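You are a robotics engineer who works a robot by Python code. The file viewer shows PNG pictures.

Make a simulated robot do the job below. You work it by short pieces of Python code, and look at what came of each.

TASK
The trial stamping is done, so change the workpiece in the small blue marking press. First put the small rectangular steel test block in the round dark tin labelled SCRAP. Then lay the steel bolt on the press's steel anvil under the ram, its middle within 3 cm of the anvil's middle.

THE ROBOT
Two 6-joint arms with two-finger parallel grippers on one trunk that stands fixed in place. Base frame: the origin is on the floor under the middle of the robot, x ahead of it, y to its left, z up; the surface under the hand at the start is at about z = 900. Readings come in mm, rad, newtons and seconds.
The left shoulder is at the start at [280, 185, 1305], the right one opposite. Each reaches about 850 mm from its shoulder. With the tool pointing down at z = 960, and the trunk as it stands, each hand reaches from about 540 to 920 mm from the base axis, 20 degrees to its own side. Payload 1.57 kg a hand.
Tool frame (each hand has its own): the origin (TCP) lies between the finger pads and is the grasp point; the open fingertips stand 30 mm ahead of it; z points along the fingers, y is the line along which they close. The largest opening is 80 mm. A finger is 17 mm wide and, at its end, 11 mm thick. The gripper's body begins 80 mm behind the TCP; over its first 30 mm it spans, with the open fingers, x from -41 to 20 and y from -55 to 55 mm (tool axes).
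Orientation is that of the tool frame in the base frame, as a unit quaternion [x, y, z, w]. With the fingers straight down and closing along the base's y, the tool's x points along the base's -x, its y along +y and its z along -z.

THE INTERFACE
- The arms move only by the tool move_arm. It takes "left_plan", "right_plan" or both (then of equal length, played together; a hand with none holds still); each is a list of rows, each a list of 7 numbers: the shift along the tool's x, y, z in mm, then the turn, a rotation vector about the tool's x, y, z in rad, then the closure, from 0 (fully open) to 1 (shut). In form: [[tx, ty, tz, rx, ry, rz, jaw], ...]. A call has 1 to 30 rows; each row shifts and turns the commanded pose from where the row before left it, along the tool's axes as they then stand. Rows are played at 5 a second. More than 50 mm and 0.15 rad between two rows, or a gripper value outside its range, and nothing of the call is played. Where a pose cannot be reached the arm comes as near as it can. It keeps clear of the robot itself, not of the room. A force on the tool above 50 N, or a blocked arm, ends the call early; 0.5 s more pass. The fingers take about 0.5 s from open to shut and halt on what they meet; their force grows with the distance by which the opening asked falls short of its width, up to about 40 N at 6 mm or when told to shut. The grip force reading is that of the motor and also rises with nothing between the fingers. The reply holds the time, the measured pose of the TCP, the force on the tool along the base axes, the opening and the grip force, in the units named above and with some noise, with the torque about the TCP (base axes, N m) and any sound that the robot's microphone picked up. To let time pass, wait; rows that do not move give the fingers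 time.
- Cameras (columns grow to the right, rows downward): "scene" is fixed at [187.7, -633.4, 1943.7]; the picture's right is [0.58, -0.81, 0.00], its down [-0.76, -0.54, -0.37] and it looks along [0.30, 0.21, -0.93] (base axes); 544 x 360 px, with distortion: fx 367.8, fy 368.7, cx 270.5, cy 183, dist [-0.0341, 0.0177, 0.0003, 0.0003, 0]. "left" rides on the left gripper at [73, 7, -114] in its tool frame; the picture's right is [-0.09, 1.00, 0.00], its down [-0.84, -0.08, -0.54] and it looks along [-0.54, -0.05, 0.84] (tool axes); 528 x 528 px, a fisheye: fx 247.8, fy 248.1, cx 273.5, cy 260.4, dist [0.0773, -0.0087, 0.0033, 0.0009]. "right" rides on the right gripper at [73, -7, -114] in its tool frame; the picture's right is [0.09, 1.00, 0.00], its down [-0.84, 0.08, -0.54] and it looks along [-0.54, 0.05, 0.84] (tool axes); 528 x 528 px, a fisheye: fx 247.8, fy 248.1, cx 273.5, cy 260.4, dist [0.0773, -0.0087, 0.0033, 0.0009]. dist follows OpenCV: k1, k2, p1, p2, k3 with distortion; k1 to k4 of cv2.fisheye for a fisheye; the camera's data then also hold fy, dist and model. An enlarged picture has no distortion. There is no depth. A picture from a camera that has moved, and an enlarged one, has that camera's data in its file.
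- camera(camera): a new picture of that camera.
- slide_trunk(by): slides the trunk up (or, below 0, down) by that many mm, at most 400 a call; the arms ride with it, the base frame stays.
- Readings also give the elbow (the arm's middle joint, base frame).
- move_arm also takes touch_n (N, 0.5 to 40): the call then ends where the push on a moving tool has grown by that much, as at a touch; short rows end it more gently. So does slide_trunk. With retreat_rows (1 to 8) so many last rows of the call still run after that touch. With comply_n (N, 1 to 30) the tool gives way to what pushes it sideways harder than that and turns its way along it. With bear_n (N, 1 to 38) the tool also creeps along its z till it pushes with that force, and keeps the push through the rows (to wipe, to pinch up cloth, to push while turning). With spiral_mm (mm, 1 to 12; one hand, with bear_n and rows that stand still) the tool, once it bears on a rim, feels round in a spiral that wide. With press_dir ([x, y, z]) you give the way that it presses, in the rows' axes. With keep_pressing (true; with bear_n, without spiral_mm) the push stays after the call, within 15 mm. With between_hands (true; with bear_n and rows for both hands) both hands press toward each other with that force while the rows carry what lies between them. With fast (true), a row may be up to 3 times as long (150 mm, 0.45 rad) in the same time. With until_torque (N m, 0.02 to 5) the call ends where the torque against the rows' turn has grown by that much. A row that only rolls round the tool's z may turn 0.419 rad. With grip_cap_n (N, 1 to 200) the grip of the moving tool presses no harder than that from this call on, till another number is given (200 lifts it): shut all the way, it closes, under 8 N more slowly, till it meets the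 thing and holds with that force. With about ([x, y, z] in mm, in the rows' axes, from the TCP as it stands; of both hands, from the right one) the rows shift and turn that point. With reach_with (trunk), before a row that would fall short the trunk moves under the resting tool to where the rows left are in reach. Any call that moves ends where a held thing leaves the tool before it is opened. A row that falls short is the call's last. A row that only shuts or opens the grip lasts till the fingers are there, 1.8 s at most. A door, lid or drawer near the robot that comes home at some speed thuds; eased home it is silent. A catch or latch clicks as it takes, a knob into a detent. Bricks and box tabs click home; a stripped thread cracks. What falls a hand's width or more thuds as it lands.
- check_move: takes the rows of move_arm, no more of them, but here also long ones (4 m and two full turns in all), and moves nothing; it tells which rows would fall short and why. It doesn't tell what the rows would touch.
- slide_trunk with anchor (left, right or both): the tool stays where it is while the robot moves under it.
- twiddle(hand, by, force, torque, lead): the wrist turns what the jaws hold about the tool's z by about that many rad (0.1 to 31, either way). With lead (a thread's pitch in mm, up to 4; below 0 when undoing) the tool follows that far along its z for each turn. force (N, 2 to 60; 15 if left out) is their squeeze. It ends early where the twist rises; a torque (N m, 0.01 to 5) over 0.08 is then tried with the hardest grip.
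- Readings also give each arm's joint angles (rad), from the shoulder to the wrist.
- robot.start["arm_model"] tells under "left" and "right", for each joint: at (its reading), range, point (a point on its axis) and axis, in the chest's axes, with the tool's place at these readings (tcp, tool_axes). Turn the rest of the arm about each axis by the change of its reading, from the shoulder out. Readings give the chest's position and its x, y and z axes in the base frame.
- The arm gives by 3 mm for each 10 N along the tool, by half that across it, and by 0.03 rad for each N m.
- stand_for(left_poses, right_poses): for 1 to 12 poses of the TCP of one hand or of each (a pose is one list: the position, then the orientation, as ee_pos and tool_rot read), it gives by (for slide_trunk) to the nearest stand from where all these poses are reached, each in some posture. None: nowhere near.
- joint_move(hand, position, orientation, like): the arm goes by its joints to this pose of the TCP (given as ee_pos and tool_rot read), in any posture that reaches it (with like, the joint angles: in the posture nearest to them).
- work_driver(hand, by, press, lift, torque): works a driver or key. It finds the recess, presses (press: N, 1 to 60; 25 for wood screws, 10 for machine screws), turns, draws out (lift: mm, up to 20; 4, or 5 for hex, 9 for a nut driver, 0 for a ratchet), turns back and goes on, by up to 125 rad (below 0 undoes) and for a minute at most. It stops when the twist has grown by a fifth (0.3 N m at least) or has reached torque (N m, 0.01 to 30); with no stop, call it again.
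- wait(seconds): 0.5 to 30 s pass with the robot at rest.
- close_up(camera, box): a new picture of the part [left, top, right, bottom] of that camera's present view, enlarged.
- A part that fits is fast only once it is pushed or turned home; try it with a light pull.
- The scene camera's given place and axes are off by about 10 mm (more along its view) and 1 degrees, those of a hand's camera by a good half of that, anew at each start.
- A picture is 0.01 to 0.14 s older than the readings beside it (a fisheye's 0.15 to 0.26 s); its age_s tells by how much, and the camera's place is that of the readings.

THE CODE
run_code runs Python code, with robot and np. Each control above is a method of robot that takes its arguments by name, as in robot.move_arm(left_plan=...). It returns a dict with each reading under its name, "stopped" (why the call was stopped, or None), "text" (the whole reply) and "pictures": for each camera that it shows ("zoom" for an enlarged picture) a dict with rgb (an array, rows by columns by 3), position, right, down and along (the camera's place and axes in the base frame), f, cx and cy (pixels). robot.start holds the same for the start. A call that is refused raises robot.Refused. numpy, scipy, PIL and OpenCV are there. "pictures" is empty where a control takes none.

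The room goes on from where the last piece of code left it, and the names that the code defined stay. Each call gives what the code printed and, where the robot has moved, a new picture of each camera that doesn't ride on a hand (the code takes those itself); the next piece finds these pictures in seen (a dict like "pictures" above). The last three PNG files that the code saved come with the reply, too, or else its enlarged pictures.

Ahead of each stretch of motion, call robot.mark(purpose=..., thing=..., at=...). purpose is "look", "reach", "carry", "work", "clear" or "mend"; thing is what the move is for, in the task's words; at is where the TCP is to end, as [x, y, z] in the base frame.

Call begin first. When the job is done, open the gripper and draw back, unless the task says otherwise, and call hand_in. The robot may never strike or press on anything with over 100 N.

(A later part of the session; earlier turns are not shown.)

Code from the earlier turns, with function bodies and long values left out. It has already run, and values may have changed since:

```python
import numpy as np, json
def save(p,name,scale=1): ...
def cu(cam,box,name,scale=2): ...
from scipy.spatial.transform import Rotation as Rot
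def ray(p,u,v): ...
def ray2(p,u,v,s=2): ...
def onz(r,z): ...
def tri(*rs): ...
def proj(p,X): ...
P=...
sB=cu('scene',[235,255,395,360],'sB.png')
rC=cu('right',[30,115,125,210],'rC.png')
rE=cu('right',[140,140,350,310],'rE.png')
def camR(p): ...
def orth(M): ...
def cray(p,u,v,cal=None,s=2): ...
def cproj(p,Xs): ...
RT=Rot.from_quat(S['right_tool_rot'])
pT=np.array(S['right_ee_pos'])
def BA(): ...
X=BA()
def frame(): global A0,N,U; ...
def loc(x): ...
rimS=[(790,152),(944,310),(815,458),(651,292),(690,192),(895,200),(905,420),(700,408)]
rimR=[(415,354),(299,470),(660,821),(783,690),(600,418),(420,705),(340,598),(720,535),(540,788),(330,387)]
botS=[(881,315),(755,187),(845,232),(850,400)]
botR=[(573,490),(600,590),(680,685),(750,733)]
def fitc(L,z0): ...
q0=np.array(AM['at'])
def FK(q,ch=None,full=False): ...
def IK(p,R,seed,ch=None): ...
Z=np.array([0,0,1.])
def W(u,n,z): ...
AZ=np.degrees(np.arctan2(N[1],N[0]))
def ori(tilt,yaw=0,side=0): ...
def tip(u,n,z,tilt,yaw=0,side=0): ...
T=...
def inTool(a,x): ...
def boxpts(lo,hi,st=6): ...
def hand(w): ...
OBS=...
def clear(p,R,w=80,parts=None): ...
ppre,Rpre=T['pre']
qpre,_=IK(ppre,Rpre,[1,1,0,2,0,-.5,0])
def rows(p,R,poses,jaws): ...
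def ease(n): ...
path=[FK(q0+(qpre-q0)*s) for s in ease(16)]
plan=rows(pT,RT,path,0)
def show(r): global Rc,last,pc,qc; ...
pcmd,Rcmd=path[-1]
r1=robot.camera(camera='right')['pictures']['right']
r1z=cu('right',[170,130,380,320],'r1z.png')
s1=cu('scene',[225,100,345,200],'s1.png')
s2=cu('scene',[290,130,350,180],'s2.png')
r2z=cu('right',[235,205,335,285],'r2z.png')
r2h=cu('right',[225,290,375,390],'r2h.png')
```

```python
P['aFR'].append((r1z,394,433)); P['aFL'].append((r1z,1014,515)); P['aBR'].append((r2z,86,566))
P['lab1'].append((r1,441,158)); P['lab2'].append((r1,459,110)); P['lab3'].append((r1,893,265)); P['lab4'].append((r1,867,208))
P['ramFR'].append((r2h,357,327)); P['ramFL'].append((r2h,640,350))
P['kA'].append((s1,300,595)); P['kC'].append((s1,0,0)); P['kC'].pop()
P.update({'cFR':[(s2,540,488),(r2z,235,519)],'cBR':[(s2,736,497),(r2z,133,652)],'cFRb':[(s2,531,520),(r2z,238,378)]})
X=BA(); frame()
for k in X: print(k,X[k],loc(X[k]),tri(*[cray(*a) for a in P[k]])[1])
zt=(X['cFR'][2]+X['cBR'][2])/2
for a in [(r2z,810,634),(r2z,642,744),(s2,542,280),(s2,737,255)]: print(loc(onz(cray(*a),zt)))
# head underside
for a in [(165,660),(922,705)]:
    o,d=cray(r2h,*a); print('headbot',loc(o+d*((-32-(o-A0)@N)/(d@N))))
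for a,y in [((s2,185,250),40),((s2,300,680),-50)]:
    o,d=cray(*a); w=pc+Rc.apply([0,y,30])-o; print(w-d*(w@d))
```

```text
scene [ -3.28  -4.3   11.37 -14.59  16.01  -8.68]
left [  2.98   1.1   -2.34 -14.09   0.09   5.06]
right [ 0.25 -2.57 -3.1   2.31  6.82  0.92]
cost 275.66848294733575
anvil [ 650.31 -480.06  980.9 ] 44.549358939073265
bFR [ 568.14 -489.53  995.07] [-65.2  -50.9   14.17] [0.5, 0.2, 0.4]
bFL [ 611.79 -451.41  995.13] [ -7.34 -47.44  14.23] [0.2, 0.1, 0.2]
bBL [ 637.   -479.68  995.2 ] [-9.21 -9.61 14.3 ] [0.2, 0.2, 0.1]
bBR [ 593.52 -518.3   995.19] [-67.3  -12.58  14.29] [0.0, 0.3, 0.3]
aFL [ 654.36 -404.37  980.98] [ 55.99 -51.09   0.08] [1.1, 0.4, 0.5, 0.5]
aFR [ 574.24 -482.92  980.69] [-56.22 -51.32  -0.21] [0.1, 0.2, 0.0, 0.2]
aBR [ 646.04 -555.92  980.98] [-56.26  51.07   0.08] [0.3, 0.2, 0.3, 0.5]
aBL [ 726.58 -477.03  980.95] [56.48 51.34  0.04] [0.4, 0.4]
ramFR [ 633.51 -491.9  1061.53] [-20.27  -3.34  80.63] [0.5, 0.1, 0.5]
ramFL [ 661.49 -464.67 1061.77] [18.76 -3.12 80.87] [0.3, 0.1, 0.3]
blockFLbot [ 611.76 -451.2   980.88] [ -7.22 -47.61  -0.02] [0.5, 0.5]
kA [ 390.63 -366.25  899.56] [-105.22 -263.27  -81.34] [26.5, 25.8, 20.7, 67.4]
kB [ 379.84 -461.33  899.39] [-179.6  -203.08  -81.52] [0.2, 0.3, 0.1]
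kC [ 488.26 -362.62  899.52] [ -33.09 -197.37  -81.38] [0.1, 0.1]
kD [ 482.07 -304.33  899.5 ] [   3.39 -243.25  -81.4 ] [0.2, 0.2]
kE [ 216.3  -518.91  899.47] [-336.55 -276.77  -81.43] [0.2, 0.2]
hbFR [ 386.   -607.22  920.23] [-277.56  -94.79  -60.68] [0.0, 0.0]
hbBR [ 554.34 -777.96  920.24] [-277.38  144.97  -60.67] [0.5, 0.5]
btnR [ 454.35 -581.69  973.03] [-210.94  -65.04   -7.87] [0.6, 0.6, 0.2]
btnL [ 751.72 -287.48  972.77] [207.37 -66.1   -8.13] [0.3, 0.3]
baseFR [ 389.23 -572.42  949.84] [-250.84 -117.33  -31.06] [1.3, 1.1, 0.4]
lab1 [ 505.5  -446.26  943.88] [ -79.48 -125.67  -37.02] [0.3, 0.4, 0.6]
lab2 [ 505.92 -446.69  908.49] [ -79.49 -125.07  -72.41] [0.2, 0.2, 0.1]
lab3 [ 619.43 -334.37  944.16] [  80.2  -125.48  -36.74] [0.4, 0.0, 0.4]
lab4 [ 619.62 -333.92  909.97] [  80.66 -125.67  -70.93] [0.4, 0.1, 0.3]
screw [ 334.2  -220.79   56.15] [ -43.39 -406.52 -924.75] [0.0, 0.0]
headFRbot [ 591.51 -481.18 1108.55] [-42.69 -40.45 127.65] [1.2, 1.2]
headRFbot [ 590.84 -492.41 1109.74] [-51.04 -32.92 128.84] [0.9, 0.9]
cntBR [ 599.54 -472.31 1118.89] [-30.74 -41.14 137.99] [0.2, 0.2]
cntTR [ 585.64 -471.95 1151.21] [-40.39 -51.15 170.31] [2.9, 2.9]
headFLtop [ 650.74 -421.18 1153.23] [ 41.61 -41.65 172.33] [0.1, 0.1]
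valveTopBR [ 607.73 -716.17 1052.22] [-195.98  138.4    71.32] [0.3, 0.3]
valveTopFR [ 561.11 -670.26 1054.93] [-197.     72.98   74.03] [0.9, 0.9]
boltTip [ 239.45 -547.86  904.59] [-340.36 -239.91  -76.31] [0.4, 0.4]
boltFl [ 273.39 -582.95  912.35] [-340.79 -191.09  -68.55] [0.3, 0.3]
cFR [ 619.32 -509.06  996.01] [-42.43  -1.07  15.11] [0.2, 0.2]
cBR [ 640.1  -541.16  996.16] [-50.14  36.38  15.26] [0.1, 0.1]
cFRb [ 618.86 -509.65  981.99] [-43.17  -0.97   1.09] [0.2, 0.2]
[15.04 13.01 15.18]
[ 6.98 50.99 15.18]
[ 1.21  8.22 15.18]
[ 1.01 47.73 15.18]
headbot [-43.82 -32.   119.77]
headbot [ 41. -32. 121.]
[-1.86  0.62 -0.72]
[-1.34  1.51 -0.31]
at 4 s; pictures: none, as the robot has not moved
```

```python
P['kA'].pop(); P['kC'].append((s1,300,595)); P['kD'].append((s1,179,531)); P.pop('cntTR')
X=BA(); frame()
for k in ['kA','kC','kD','aFL','aFR','aBR','cFR','cBR','cFRb','boltTip','boltFl','headFRbot','headFLtop','ramFR','screw']: print(k,X[k],loc(X[k]),tri(*[cray(*a) for a in P[k]])[1])
zt=(X['cFR'][2]+X['cBR'][2])/2
c=[loc(onz(cray(*a),zt)) for a in [(r2z,810,634),(r2z,642,744),(s2,542,280),(s2,737,255)]]
for v in c: print(v)
fr,br=loc(X['cFR']),loc(X['cBR'])
ang=[np.degrees(np.arctan2(v[1],v[0])) for v in (c[0]-fr,c[1]-br,c[2]-fr,c[3]-br)]+[np.degrees(np.arctan2(-(br-fr)[0],(br-fr)[1]))]; print(ang)
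yb=12.3; eu=np.array([np.cos(np.radians(yb)),np.sin(np.radians(yb)),0]); en=np.array([-eu[1],eu[0],0])
bc=(fr+br)/2+29*eu; print('centre',bc)
for th in (50,54,56,58):
    g=bc+4*en
    p,R=tip(g[0],g[1],2+8.5*np.sin(np.radians(th)),th,yb); print(th,clear(p,R),IK(p,R,qc))
```

```text
scene [ 0.23  3.09 10.41 -7.15 12.15 -8.39]
left [  3.8    1.    -3.51 -13.49   1.55   4.29]
right [ 0.45 -2.5  -3.92  2.94  7.91  0.19]
cost 25.263071828436352
anvil [ 650.28 -479.38  980.85] 44.61518463938032
kA [ 389.6  -365.85  899.43] [-105.82 -263.9   -81.42] [0.2, 0.2, 0.1]
kC [ 487.83 -362.04  899.44] [ -33.23 -197.62  -81.41] [0.4, 0.1, 0.4]
kD [ 481.42 -303.56  899.44] [   3.29 -243.75  -81.41] [0.4, 0.2, 0.2]
aFL [ 654.31 -403.57  980.94] [ 56.12 -51.13   0.09] [0.8, 0.3, 0.4, 0.4]
aFR [ 574.11 -482.38  980.65] [-56.32 -51.36  -0.2 ] [0.1, 0.2, 0.1, 0.2]
aBR [ 646.07 -555.36  980.93] [-56.36  51.13   0.08] [0.3, 0.2, 0.4, 0.5]
cFR [ 619.37 -508.6   995.95] [-42.52  -0.91  15.1 ] [0.2, 0.2]
cBR [ 640.16 -540.69  996.11] [-50.26  36.54  15.26] [0.1, 0.1]
cFRb [ 618.88 -509.14  981.93] [-43.25  -0.87   1.08] [0.2, 0.2]
boltTip [ 239.13 -547.39  906.19] [-340.44 -240.36  -74.66] [0.2, 0.2]
boltFl [ 273.02 -582.45  913.62] [-340.93 -191.59  -67.23] [0.4, 0.4]
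headFRbot [ 591.4  -480.86 1108.61] [-42.95 -40.3  127.76] [0.7, 0.7]
headFLtop [ 650.93 -421.47 1152.98] [ 41.14 -40.77 172.13] [0.0, 0.0]
ramFR [ 633.48 -491.27 1061.65] [-20.31  -3.34  80.8 ] [0.5, 0.1, 0.5]
screw [ 329.43 -237.26  160.65] [ -58.34 -397.69 -820.2 ] [0.4, 0.4]
[15.08 13.13 15.18]
[ 6.99 51.12 15.18]
[ 1.26  8.45 15.18]
[ 1.01 47.98 15.18]
[np.float64(13.690842676892165), np.float64(14.291252904709966), np.float64(12.063542873949219), np.float64(12.57641732084836), np.float64(11.674325845593026)]
centre [-18.06  23.99  15.18]
50 [('body-head', -1.4), ('fing-anvil', 2.0), ('back-head', 2.6), ('fing-ram', 24.8)] (array([ 0.8 ,  1.02,  0.  ,  2.22, -0.21, -0.96, -0.02]), 0.0)
54 [('fing-anvil', 2.0), ('body-head', 5.3), ('back-head', 11.0), ('fing-col', 26.3)] (array([ 0.81,  1.06,  0.  ,  2.23, -0.21, -1.09, -0.04]), 0.0)
56 [('fing-anvil', 2.0), ('body-head', 8.7), ('back-head', 15.1), ('cam-base', 25.0)] (array([ 0.81,  1.09,  0.  ,  2.23, -0.21, -1.15, -0.04]), 0.0)
58 [('fing-anvil', 2.0), ('body-head', 12.7), ('back-head', 19.1), ('cam-base', 19.4)] (array([ 0.82,  1.11,  0.  ,  2.23, -0.22, -1.21, -0.05]), 0.0)
at 4 s; pictures: none, as the robot has not moved
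```

```python
from scipy.interpolate import PchipInterpolator
def par(p,R):
    t=loc(p+R.apply([0,0,30]))
    e=(R*Rot.from_quat([0,1,0,0]).inv()).as_euler('ZXY',degrees=True)
    return np.r_[t,-e[2],e[0]-AZ,e[1]]
def spline(keys,ts,n):
    f=PchipInterpolator(ts,np.array(keys,float),axis=0); return [tip(*f(s*ts[-1])) for s in ease(n)]
print(par(pc,Rc))
g=bc+3*en; w1=g-48*en; w2=g-22*en
path=spline([par(pc,Rc),[w1[0]-2,w1[1],31,53,11,0],[w2[0],w2[1],20,56,yb,0],[g[0],g[1],9.7,56,yb,0]],[0,.5,.75,1],11)
for p,R in path: print(par(p,R),clear(p,R)[:2])
plan=rows(pc,Rc,path,0); ck=robot.check_move(right_plan=plan)['text']; print(ck)
if 'every row' in ck:
    robot.mark(purpose='reach',thing='steel test block',at=[float(v) for v in path[-1][0]])
    show(robot.move_arm(right_plan=plan)); print(par(pc,Rc))
    r3z=cu('right',[170,160,380,320],'r3z.png'); r3z['cam']='right'
    s3=cu('scene',[255,110,355,190],'s3.png'); s3['cam']='scene'
```

```text
[-34.97 -63.63  38.94  38.1    3.42   0.12]
[-30.01 -59.12  38.8   40.41   4.63   0.1 ] [('fing-anvil', 35.6), ('fing-head', 54.1)]
[-24.06 -52.77  38.18  43.32   6.14   0.07] [('fing-anvil', 32.6), ('fing-head', 50.1)]
[-18.21 -44.82  36.89  46.45   7.76   0.04] [('fing-anvil', 30.7), ('fing-head', 46.5)]
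[-13.49 -35.54  34.91  49.44   9.28   0.02] [('fing-anvil', 28.4), ('fing-head', 43.5)]
[-10.83 -25.31  32.38  51.98  10.53   0.  ] [('fing-anvil', 25.7), ('body-head', 38.5)]
[-10.78 -14.36  29.15  53.95  11.42   0.  ] [('fing-anvil', 22.3), ('body-head', 30.6)]
[-12.52  -2.72  23.91  55.54  12.1    0.  ] [('fing-anvil', 16.9), ('body-head', 21.8)]
[-14.38   7.5   19.05  56.    12.3    0.  ] [('fing-anvil', 12.0), ('body-head', 13.8)]
[-16.02  15.83  15.16  56.    12.3    0.  ] [('fing-anvil', 8.1), ('body-head', 9.9)]
[-17.52  22.35  11.99  56.    12.3    0.  ] [('fing-anvil', 4.9), ('body-head', 9.2)]
[-18.7   26.92   9.7   56.    12.3    0.  ] [('fing-anvil', 2.7), ('body-head', 8.5)]
every row is in reach
t: 6.5
right_ee_pos: [633.0, -497.7, 1005.5]
right_tool_rot: [0.254, 0.846, -0.134, 0.448]
right_force: [-0.5, -0.7, -0.7]
right_torque: [0.0, 0.0, 0.0]
right_grip_width: 80.1
right_gripper_force: 0.1
right_joint angles: [0.815, 1.091, 0.0, 2.236, -0.211, -1.154, -0.045]
right_elbow: [490.7, -407.1, 1425.6]
right joints allow a turn about the tool's z of: [2.967, -2.967]
trunk travel left (down, up): [-900.0, 90.0]
chest position: [279.4, -0.5, 1304.4]
tip [-20.    25.17   7.78]
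[-20.    25.17   7.78  55.79  12.03   0.05]
at 7 s; pictures: scene, r3z.png, s3.png
```

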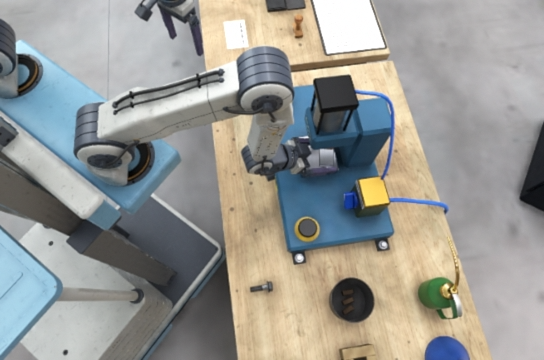

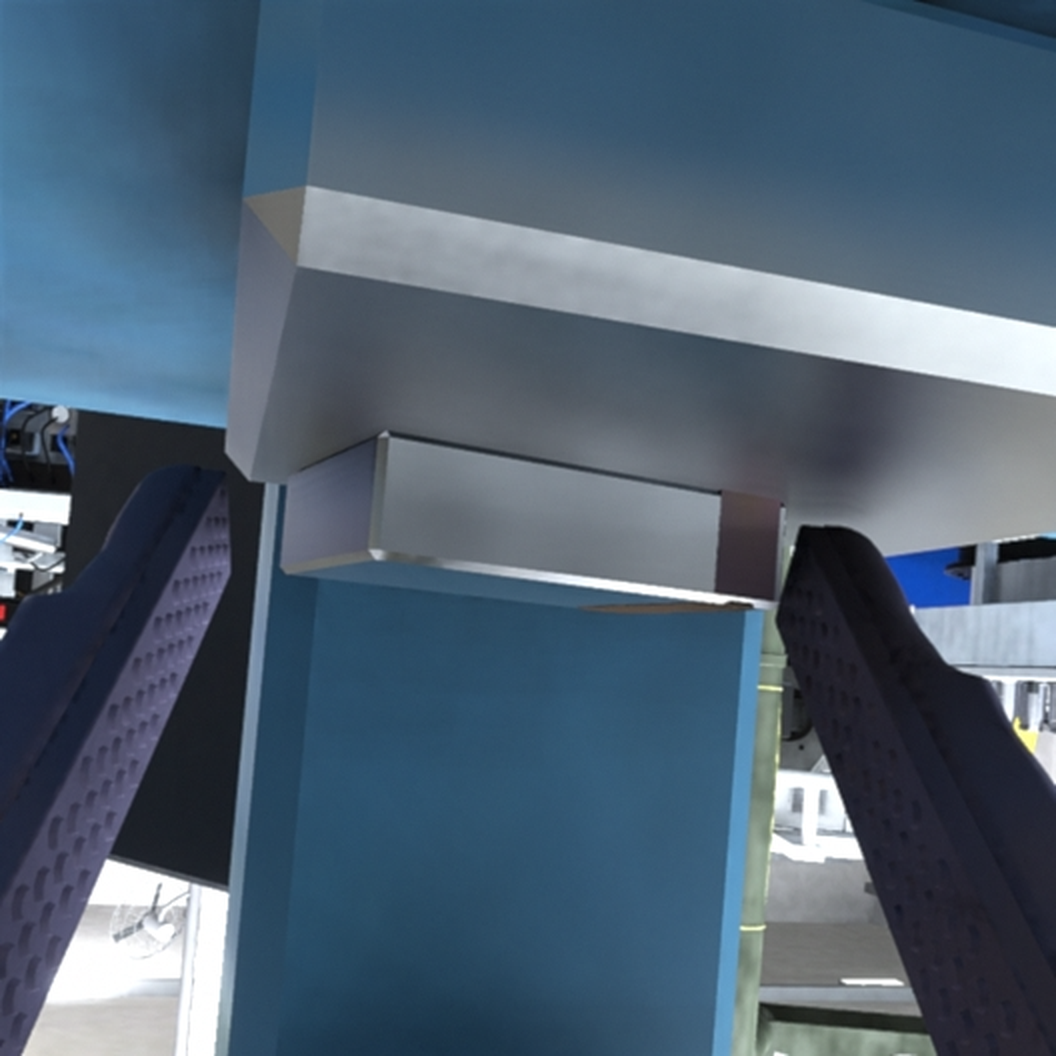

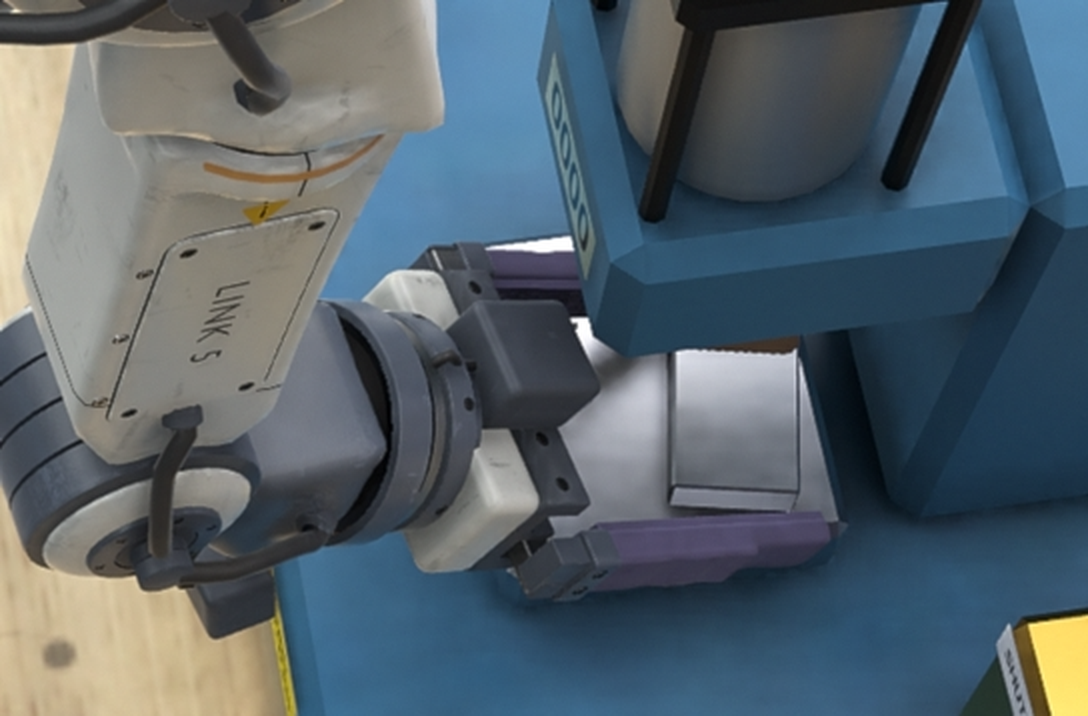

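```python
def track(plan):
    global pcmd,Rcmd
    for r in plan: pcmd=pcmd+Rcmd.apply(r[:3]); Rcmd=Rcmd*Rot.from_rotvec(r[3:6])
track(plan); print('cmd',par(pcmd,Rcmd))
tgt=tip(g[0]+.5,g[1],9.5,56,yb)
plan=rows(pcmd,Rcmd,[tgt,tgt,tgt,tgt],[.15,.27,1,1])
robot.mark(purpose='reach',thing='steel test block',at=[float(v) for v in tgt[0]])
show(robot.move_arm(right_plan=plan)); track(plan); print(par(pc,Rc),par(pcmd,Rcmd))
r4z=cu('right',[170,160,380,320],'r4z.png'); r4z['cam']='right'
rim,e=fitc([(sB,*a) for a in rimS]+[(rC,*a) for a in rimR],980); print(rim,e,loc(rim[:3]))
bot,e=fitc([(sB,*a) for a in botS]+[(rC,*a) for a in botR],905); print(bot,e,loc(bot[:3]))
```

```text
cmd [-19.42  25.72   8.39  55.88  12.08  -0.11]
t: 7.9
right_ee_pos: [636.3, -497.7, 1007.2]
right_tool_rot: [0.254, 0.847, -0.134, 0.448]
right_force: [-0.2, 0.4, -0.2]
right_mean force: [-0.12, 0.13, -0.02]
right_torque: [0.01, 0.0, -0.01]
right_grip_width: 69.9
right_gripper_force: 40.0
right_joint angles: [0.81, 1.084, 0.0, 2.232, -0.208, -1.143, -0.042]
right_elbow: [493.7, -407.4, 1425.8]
right joints allow a turn about the tool's z of: [2.967, -2.967]
trunk travel left (down, up): [-900.0, 90.0]
chest position: [279.5, -0.6, 1304.4]
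tip [-17.64  27.47   9.46]
[-17.64  27.47   9.46  55.74  12.06   0.03] [-18.2   26.92   9.5   56.    12.3    0.  ]
[ 367.61 -776.59  967.91   54.61] [ 0.2  0.1 -0.4 -0.   0.2  0.1  0.3 -1.   0.3  0.2 -0.2 -0.4  0.5  0.4
 -0.6  0.2 -0.3  0.3] [-409.96   13.03  -12.95]
[ 368.13 -775.65  899.9    48.32] [ 0.9 -0.1  0.1 -0.8  0.5  0.1 -0.9  0.2] [-408.93   12.73  -80.95]
at 8 s; pictures: scene, r4z.png
```

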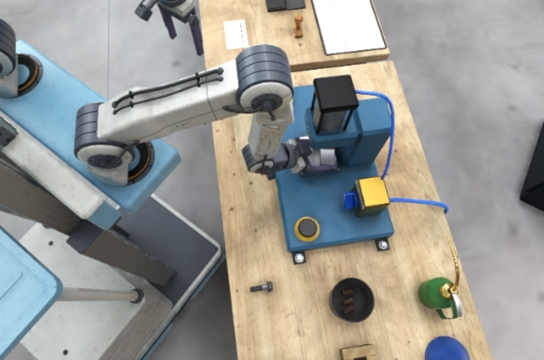

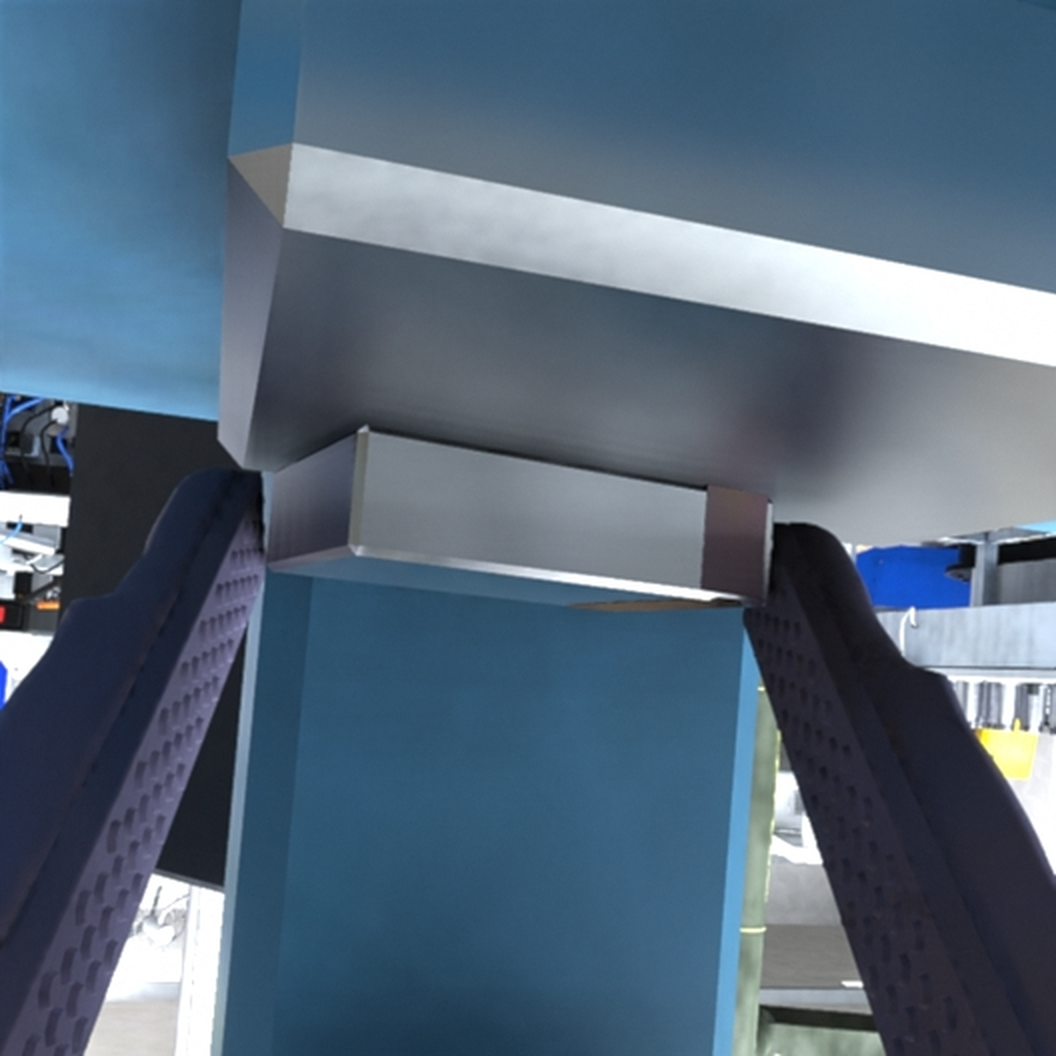

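```python
r=robot.close_up(camera='right',box=[170,160,380,320]); print(r['text']); r4z=r['pictures']['zoom']; r4z['cam']='right'; save(r4z,'r4z.png',2)
```

```text
2.29 times; it has an f, cx and cy of its own
at 8 s; pictures: r4z.png
```

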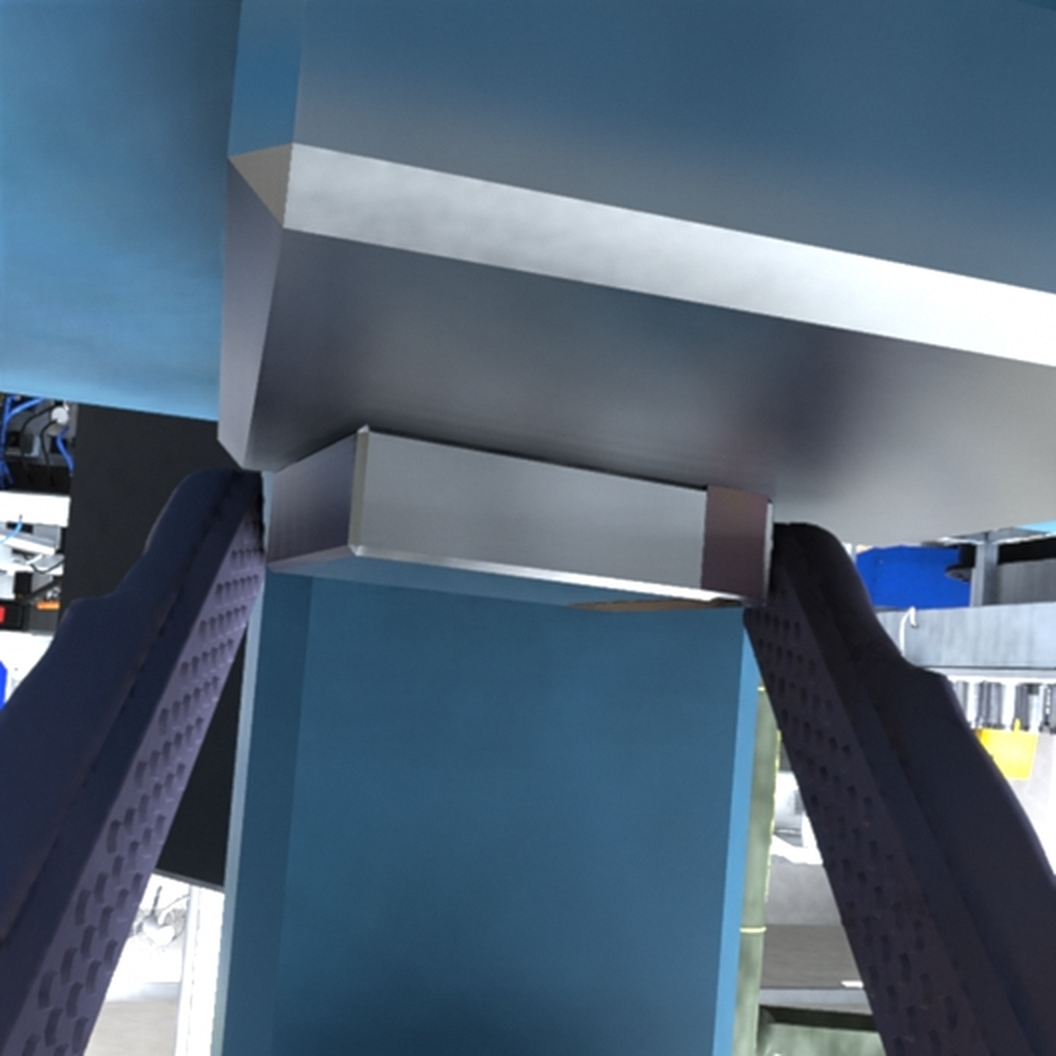

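```python
show(robot.wait(seconds=0.5))
r4z=cu('right',[170,160,380,320],'r4z.png'); r4z['cam']='right'
s4=cu('scene',[270,125,350,190],'s4.png'); s4['cam']='scene'
l4=cu('left',[10,150,125,280],'l4.png'); l4['cam']='left'
```

```text
t: 8.4
right_ee_pos: [636.2, -497.7, 1007.2]
right_tool_rot: [0.254, 0.847, -0.134, 0.448]
right_force: [0.7, 0.0, -0.1]
right_mean force: [-0.3, -0.16, 0.21]
right_torque: [0.03, 0.03, 0.01]
right_grip_width: 69.9
right_gripper_force: 39.8
right_joint angles: [0.81, 1.084, 0.0, 2.232, -0.208, -1.143, -0.042]
right_elbow: [493.7, -407.4, 1425.8]
trunk travel left (down, up): [-900.0, 90.0]
chest position: [279.5, -0.6, 1304.4]
tip [-17.71  27.4    9.46]
at 8 s; pictures: scene, r4z.png, s4.png, l4.png
```

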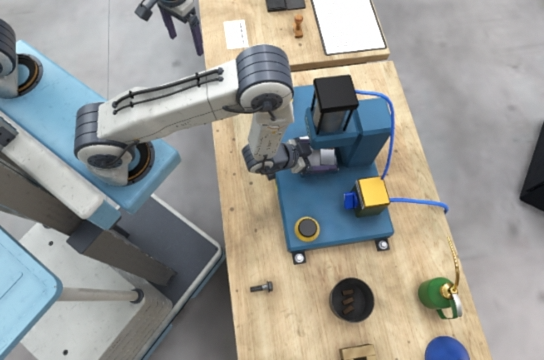

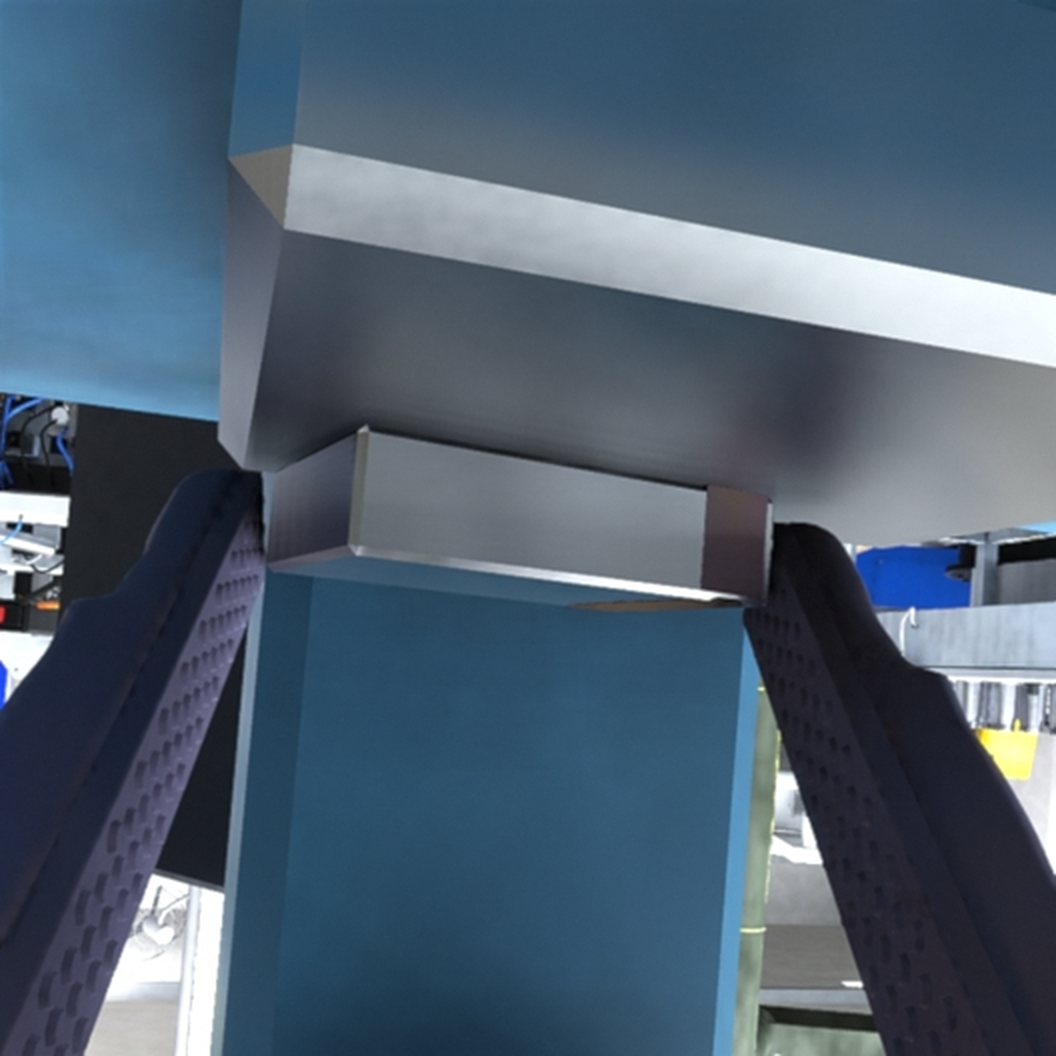

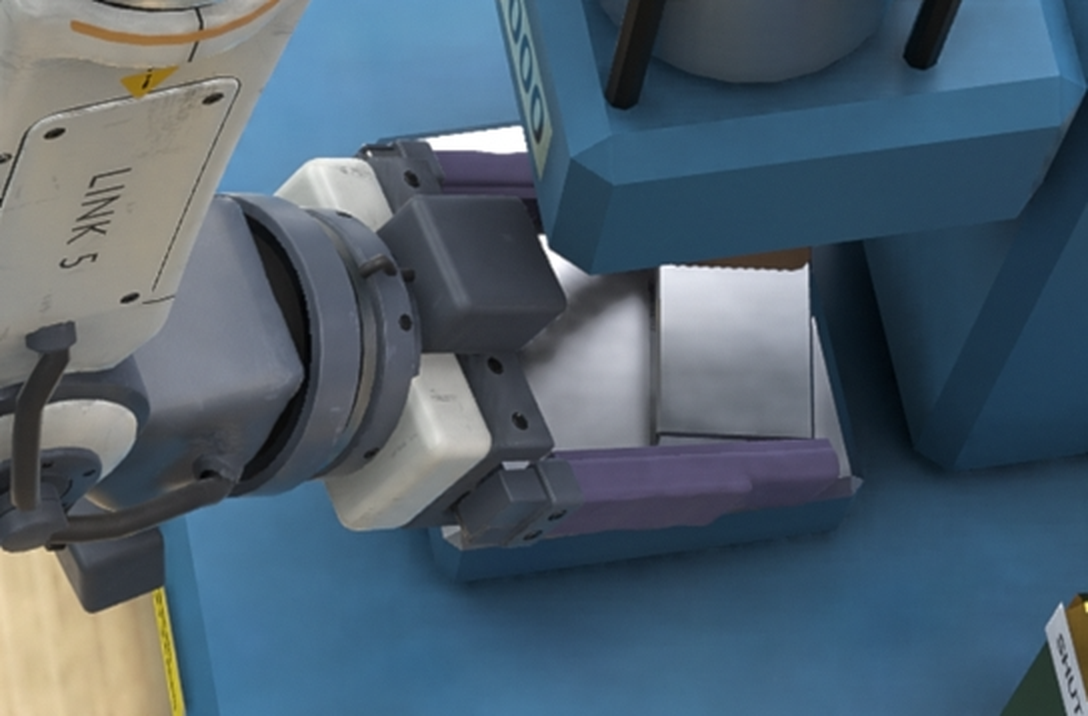

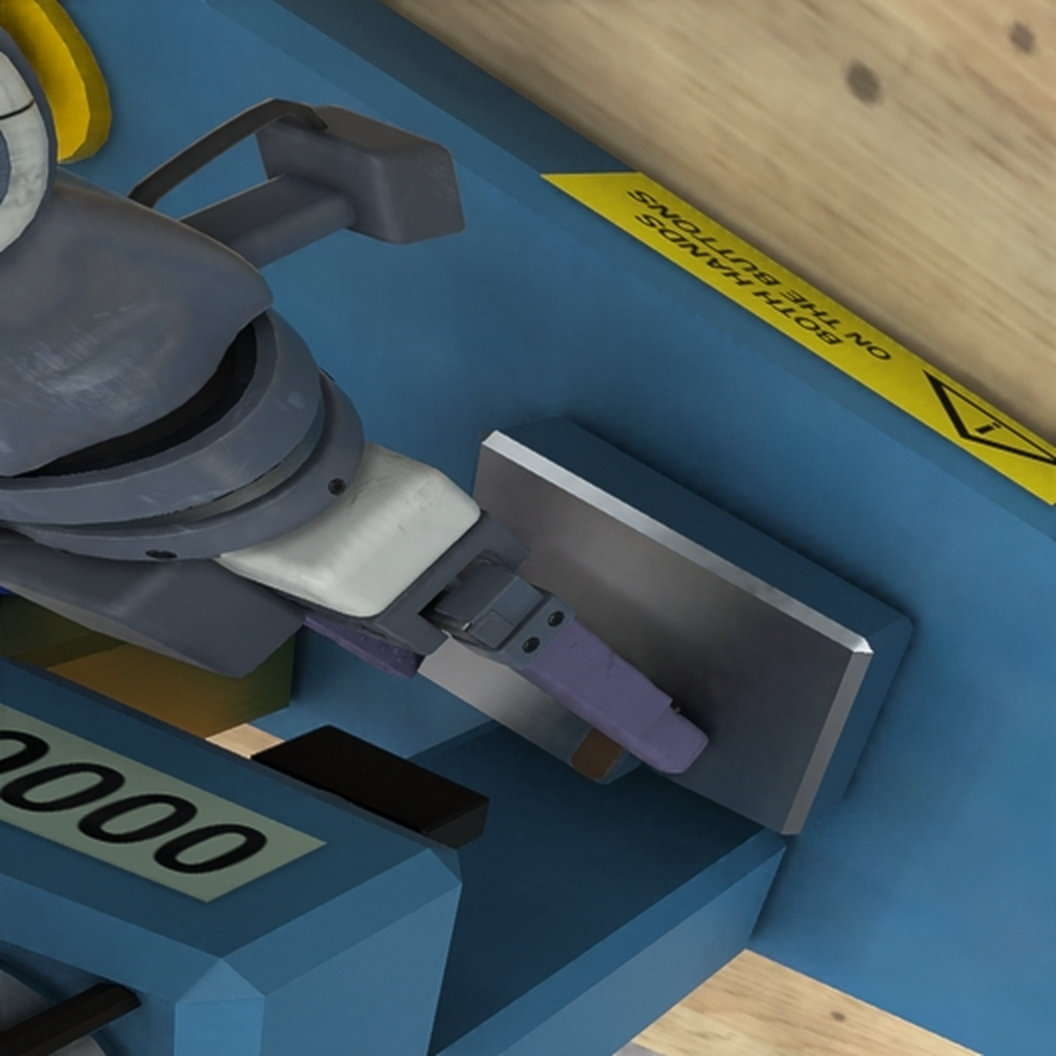

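```python
def toT(x): return Rc.inv().apply(x-pc)
for nm,a in [('FR s3',(s3,678,485)),('BR s3',(s3,799,490)),('FR s4',(s4,660,432)),('BR s4',(s4,810,436)),('BL l4',(l4,605,783))]:
    x=onz(cray(*a),zt); print(nm,loc(x),toT(x))
for nm,L in [('FR',[(s4,660,432),(r4z,356,556)]),('BR',[(s4,810,436),(r4z,272,571)]),('BL',[(l4,605,783),(r4z,650,612)])]:
    x,e=tri(*[cray(*a) for a in L]); print(nm,loc(x),toT(x),e)
def inTool(a,x):
    o,d=cray(*a); o=Rc.inv().apply(o-pc); d=Rc.inv().apply(d); return o+d*(x-o[0])/d[0]
print(inTool((r4z,262,473),8),inTool((r4z,778,523),8))
for a in [(r4z,362,430),(r4z,773,500)]:
    x=onz(cray(*a),A0[2]+1); print(loc(x),toT(x))
s5=cu('scene',[305,145,345,180],'s5.png'); s5['cam']='scene'
r5=cu('right',[200,215,260,265],'r5.png'); r5['cam']='right'
l5=cu('left',[55,220,95,260],'l5.png'); l5['cam']='left'
```

```text
FR s3 [-43.34  -0.29  15.18] [ 13.51 -19.29  -0.02]
BR s3 [-50.56  36.81  15.18] [ -6.07 -34.08  28.72]
FR s4 [-43.69   1.2   15.18] [ 12.74 -19.94   1.12]
BR s4 [-50.36  38.69  15.18] [ -7.13 -34.28  30.28]
BL l4 [ 6.21 50.51 15.18] [-20.25  18.6   49.59]
FR [-43.41   1.27  14.87] [ 12.92 -19.69   1.4 ] [0.1, 0.1]
BR [-50.62  38.7   15.05] [ -7.   -34.53  30.32] [0.3, 0.3]
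BL [ 9.71 45.29 17.19] [-19.44  23.1   44.83] [2.2, 2.2]
[  8.   -36.11  31.85] [ 8.   37.26 29.44]
[-44.2   -2.91   1.  ] [ 26.78 -19.6    5.7 ]
[13.85  9.34  1.  ] [13.25 34.63 25.61]
at 8 s; pictures: s5.png, r5.png, l5.png
```

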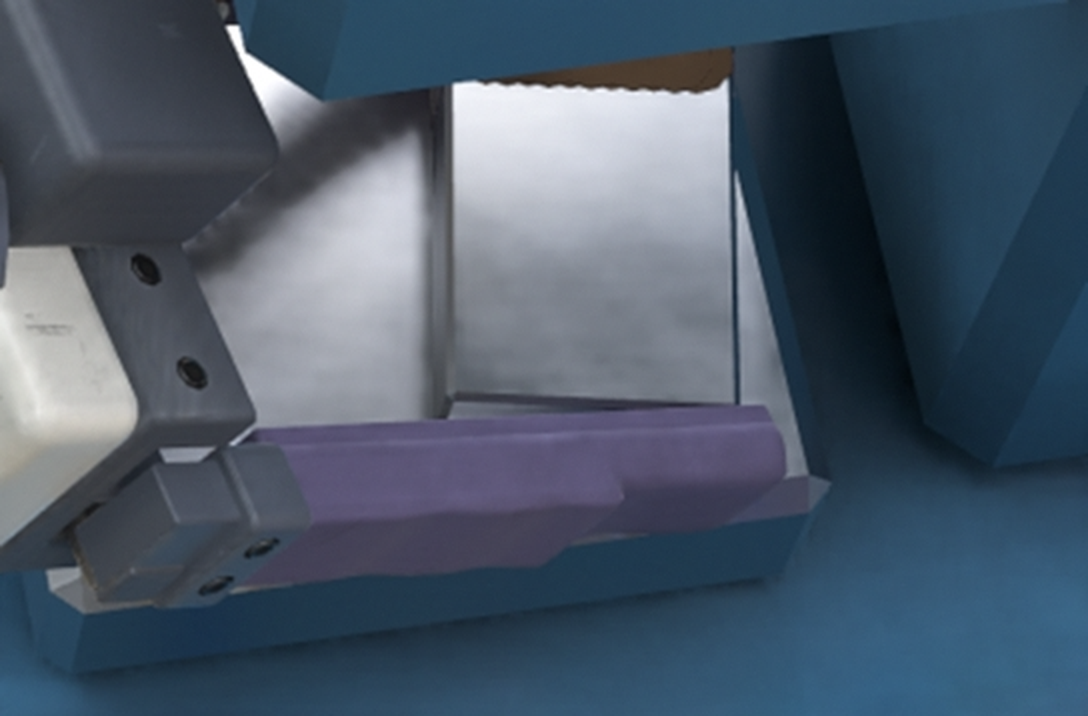

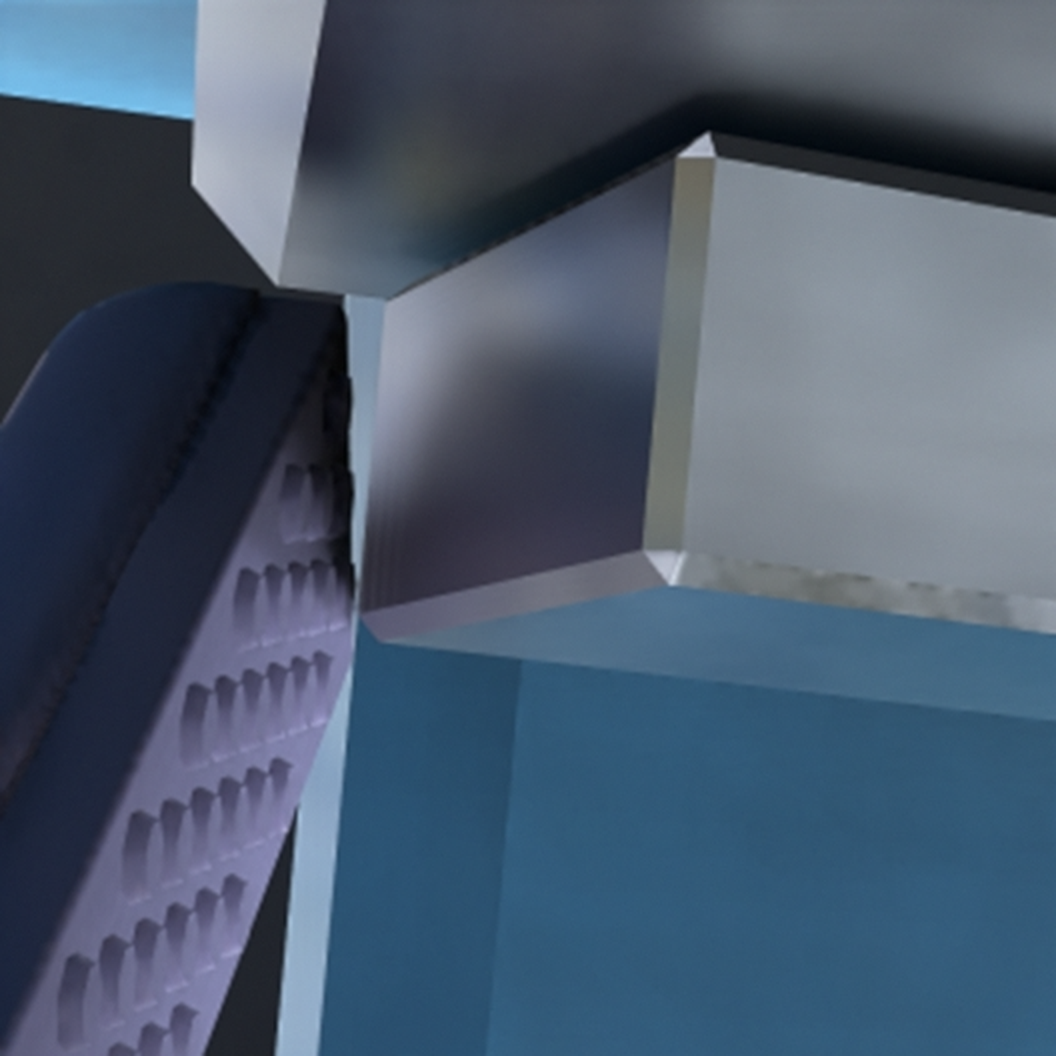

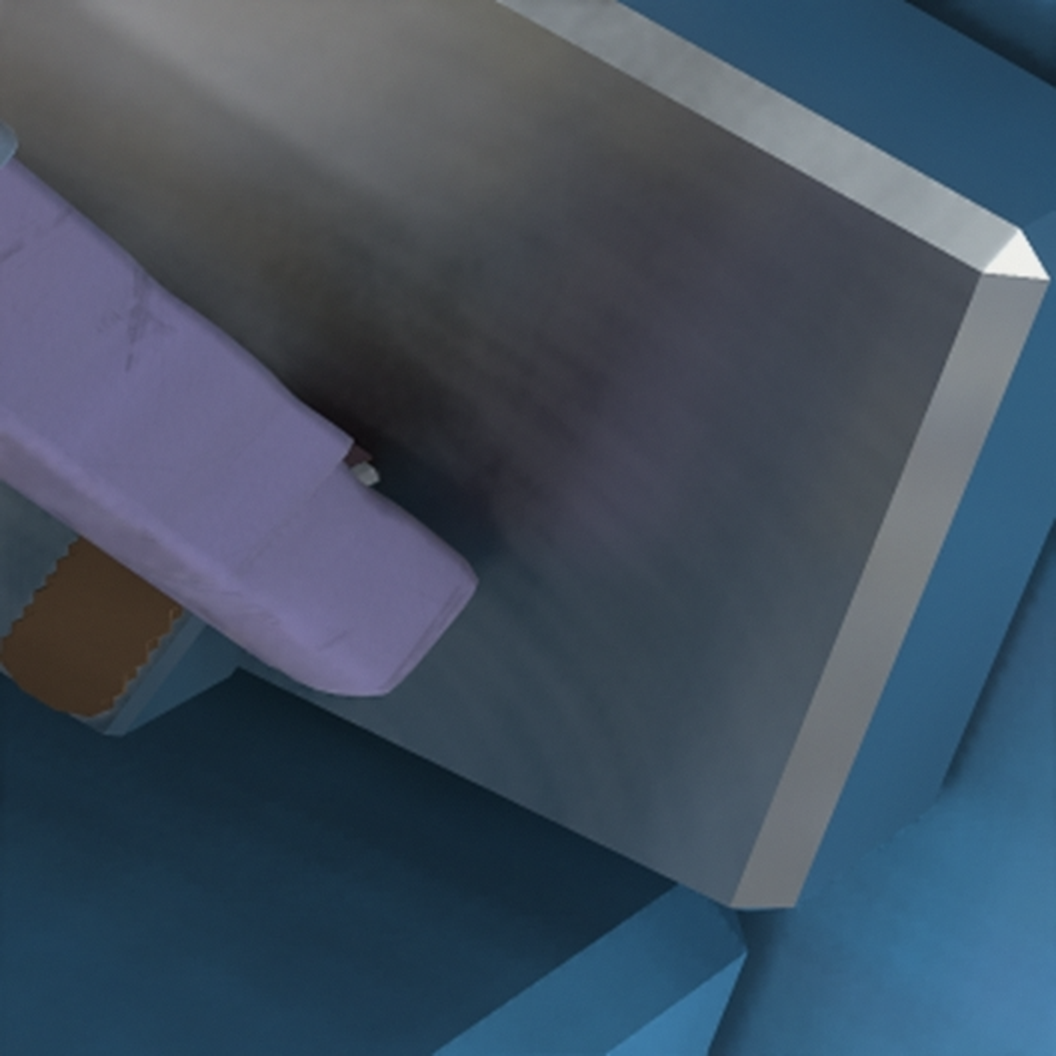

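```python
yb=10.8; eu=np.array([np.cos(np.radians(yb)),np.sin(np.radians(yb)),0]); en=np.array([-eu[1],eu[0],0])
bc=np.array([-47,20,15.1])+29*eu; g=bc+3*en
tgtp=[g[0],g[1],9.6,57,-yb,0]
p,R=tip(*tgtp)
for v in ([-43.5,1.25,15],[-50.5,38.7,15],bc,bc+29*eu): print(R.inv().apply(W(*v)-p))
path=[(pcmd,Rcmd)]*2+spline([par(pcmd,Rcmd),tgtp],[0,1],6)
for p,R in path[2:]: print(par(p,R),clear(p,R)[:3])
plan=rows(pcmd,Rcmd,path,0); ck=robot.check_move(right_plan=plan)['text']; print(ck)
if 'every row' in ck:
    robot.mark(purpose='mend',thing='steel test block',at=[float(v) for v in path[-1][0]])
    show(robot.move_arm(right_plan=plan)); track(plan); print(par(pc,Rc))
    r6z=cu('right',[170,160,380,320],'r6z.png'); r6z['cam']='right'
    s6=cu('scene',[270,125,350,190],'s6.png'); s6['cam']='scene'
```

```text
[  7.48 -29.09   8.56]
[-13.27 -28.92  40.52]
[-2.98 -0.   24.49]
[-2.97 29.   24.47]
[-18.3   27.1    9.51  56.12   9.52  -0.  ] [('fing-anvil', 2.5), ('body-head', 9.7), ('back-head', 17.0)]
[-18.46  27.36   9.53  56.3    5.46   0.  ] [('fing-anvil', 2.5), ('body-head', 10.9), ('back-head', 18.7)]
[-18.64  27.65   9.55  56.5    0.75   0.  ] [('fing-anvil', 2.5), ('body-head', 12.3), ('back-head', 21.3)]
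[-18.82  27.95   9.57  56.7   -3.96   0.  ] [('fing-anvil', 2.5), ('body-head', 10.4), ('back-head', 17.7)]
[-18.97  28.21   9.59  56.88  -8.02   0.  ] [('fing-anvil', 2.5), ('body-head', 8.7), ('back-head', 13.2)]
[-19.08  28.38   9.6   57.   -10.8   -0.  ] [('fing-anvil', 2.5), ('body-head', 6.5), ('back-head', 9.9)]
every row is in reach
t: 10.7
right_ee_pos: [642.8, -492.8, 1007.5]
right_tool_rot: [0.415, 0.775, -0.225, 0.42]
right_force: [-0.1, -0.3, 0.6]
right_torque: [-0.01, 0.01, 0.03]
right_grip_width: 80.1
right_gripper_force: 0.1
right_joint angles: [0.529, 1.096, 0.0, 2.201, 0.415, -1.136, 0.075]
right_elbow: [546.6, -342.1, 1421.6]
right joints allow a turn about the tool's z of: [2.793, -2.967]
trunk travel left (down, up): [-900.0, 90.0]
chest position: [279.4, -0.5, 1304.4]
tip [-19.53  28.98  10.27]
[-19.53  28.98  10.27  56.91 -10.91  -0.01]
at 11 s; pictures: scene, r6z.png, s6.png
```

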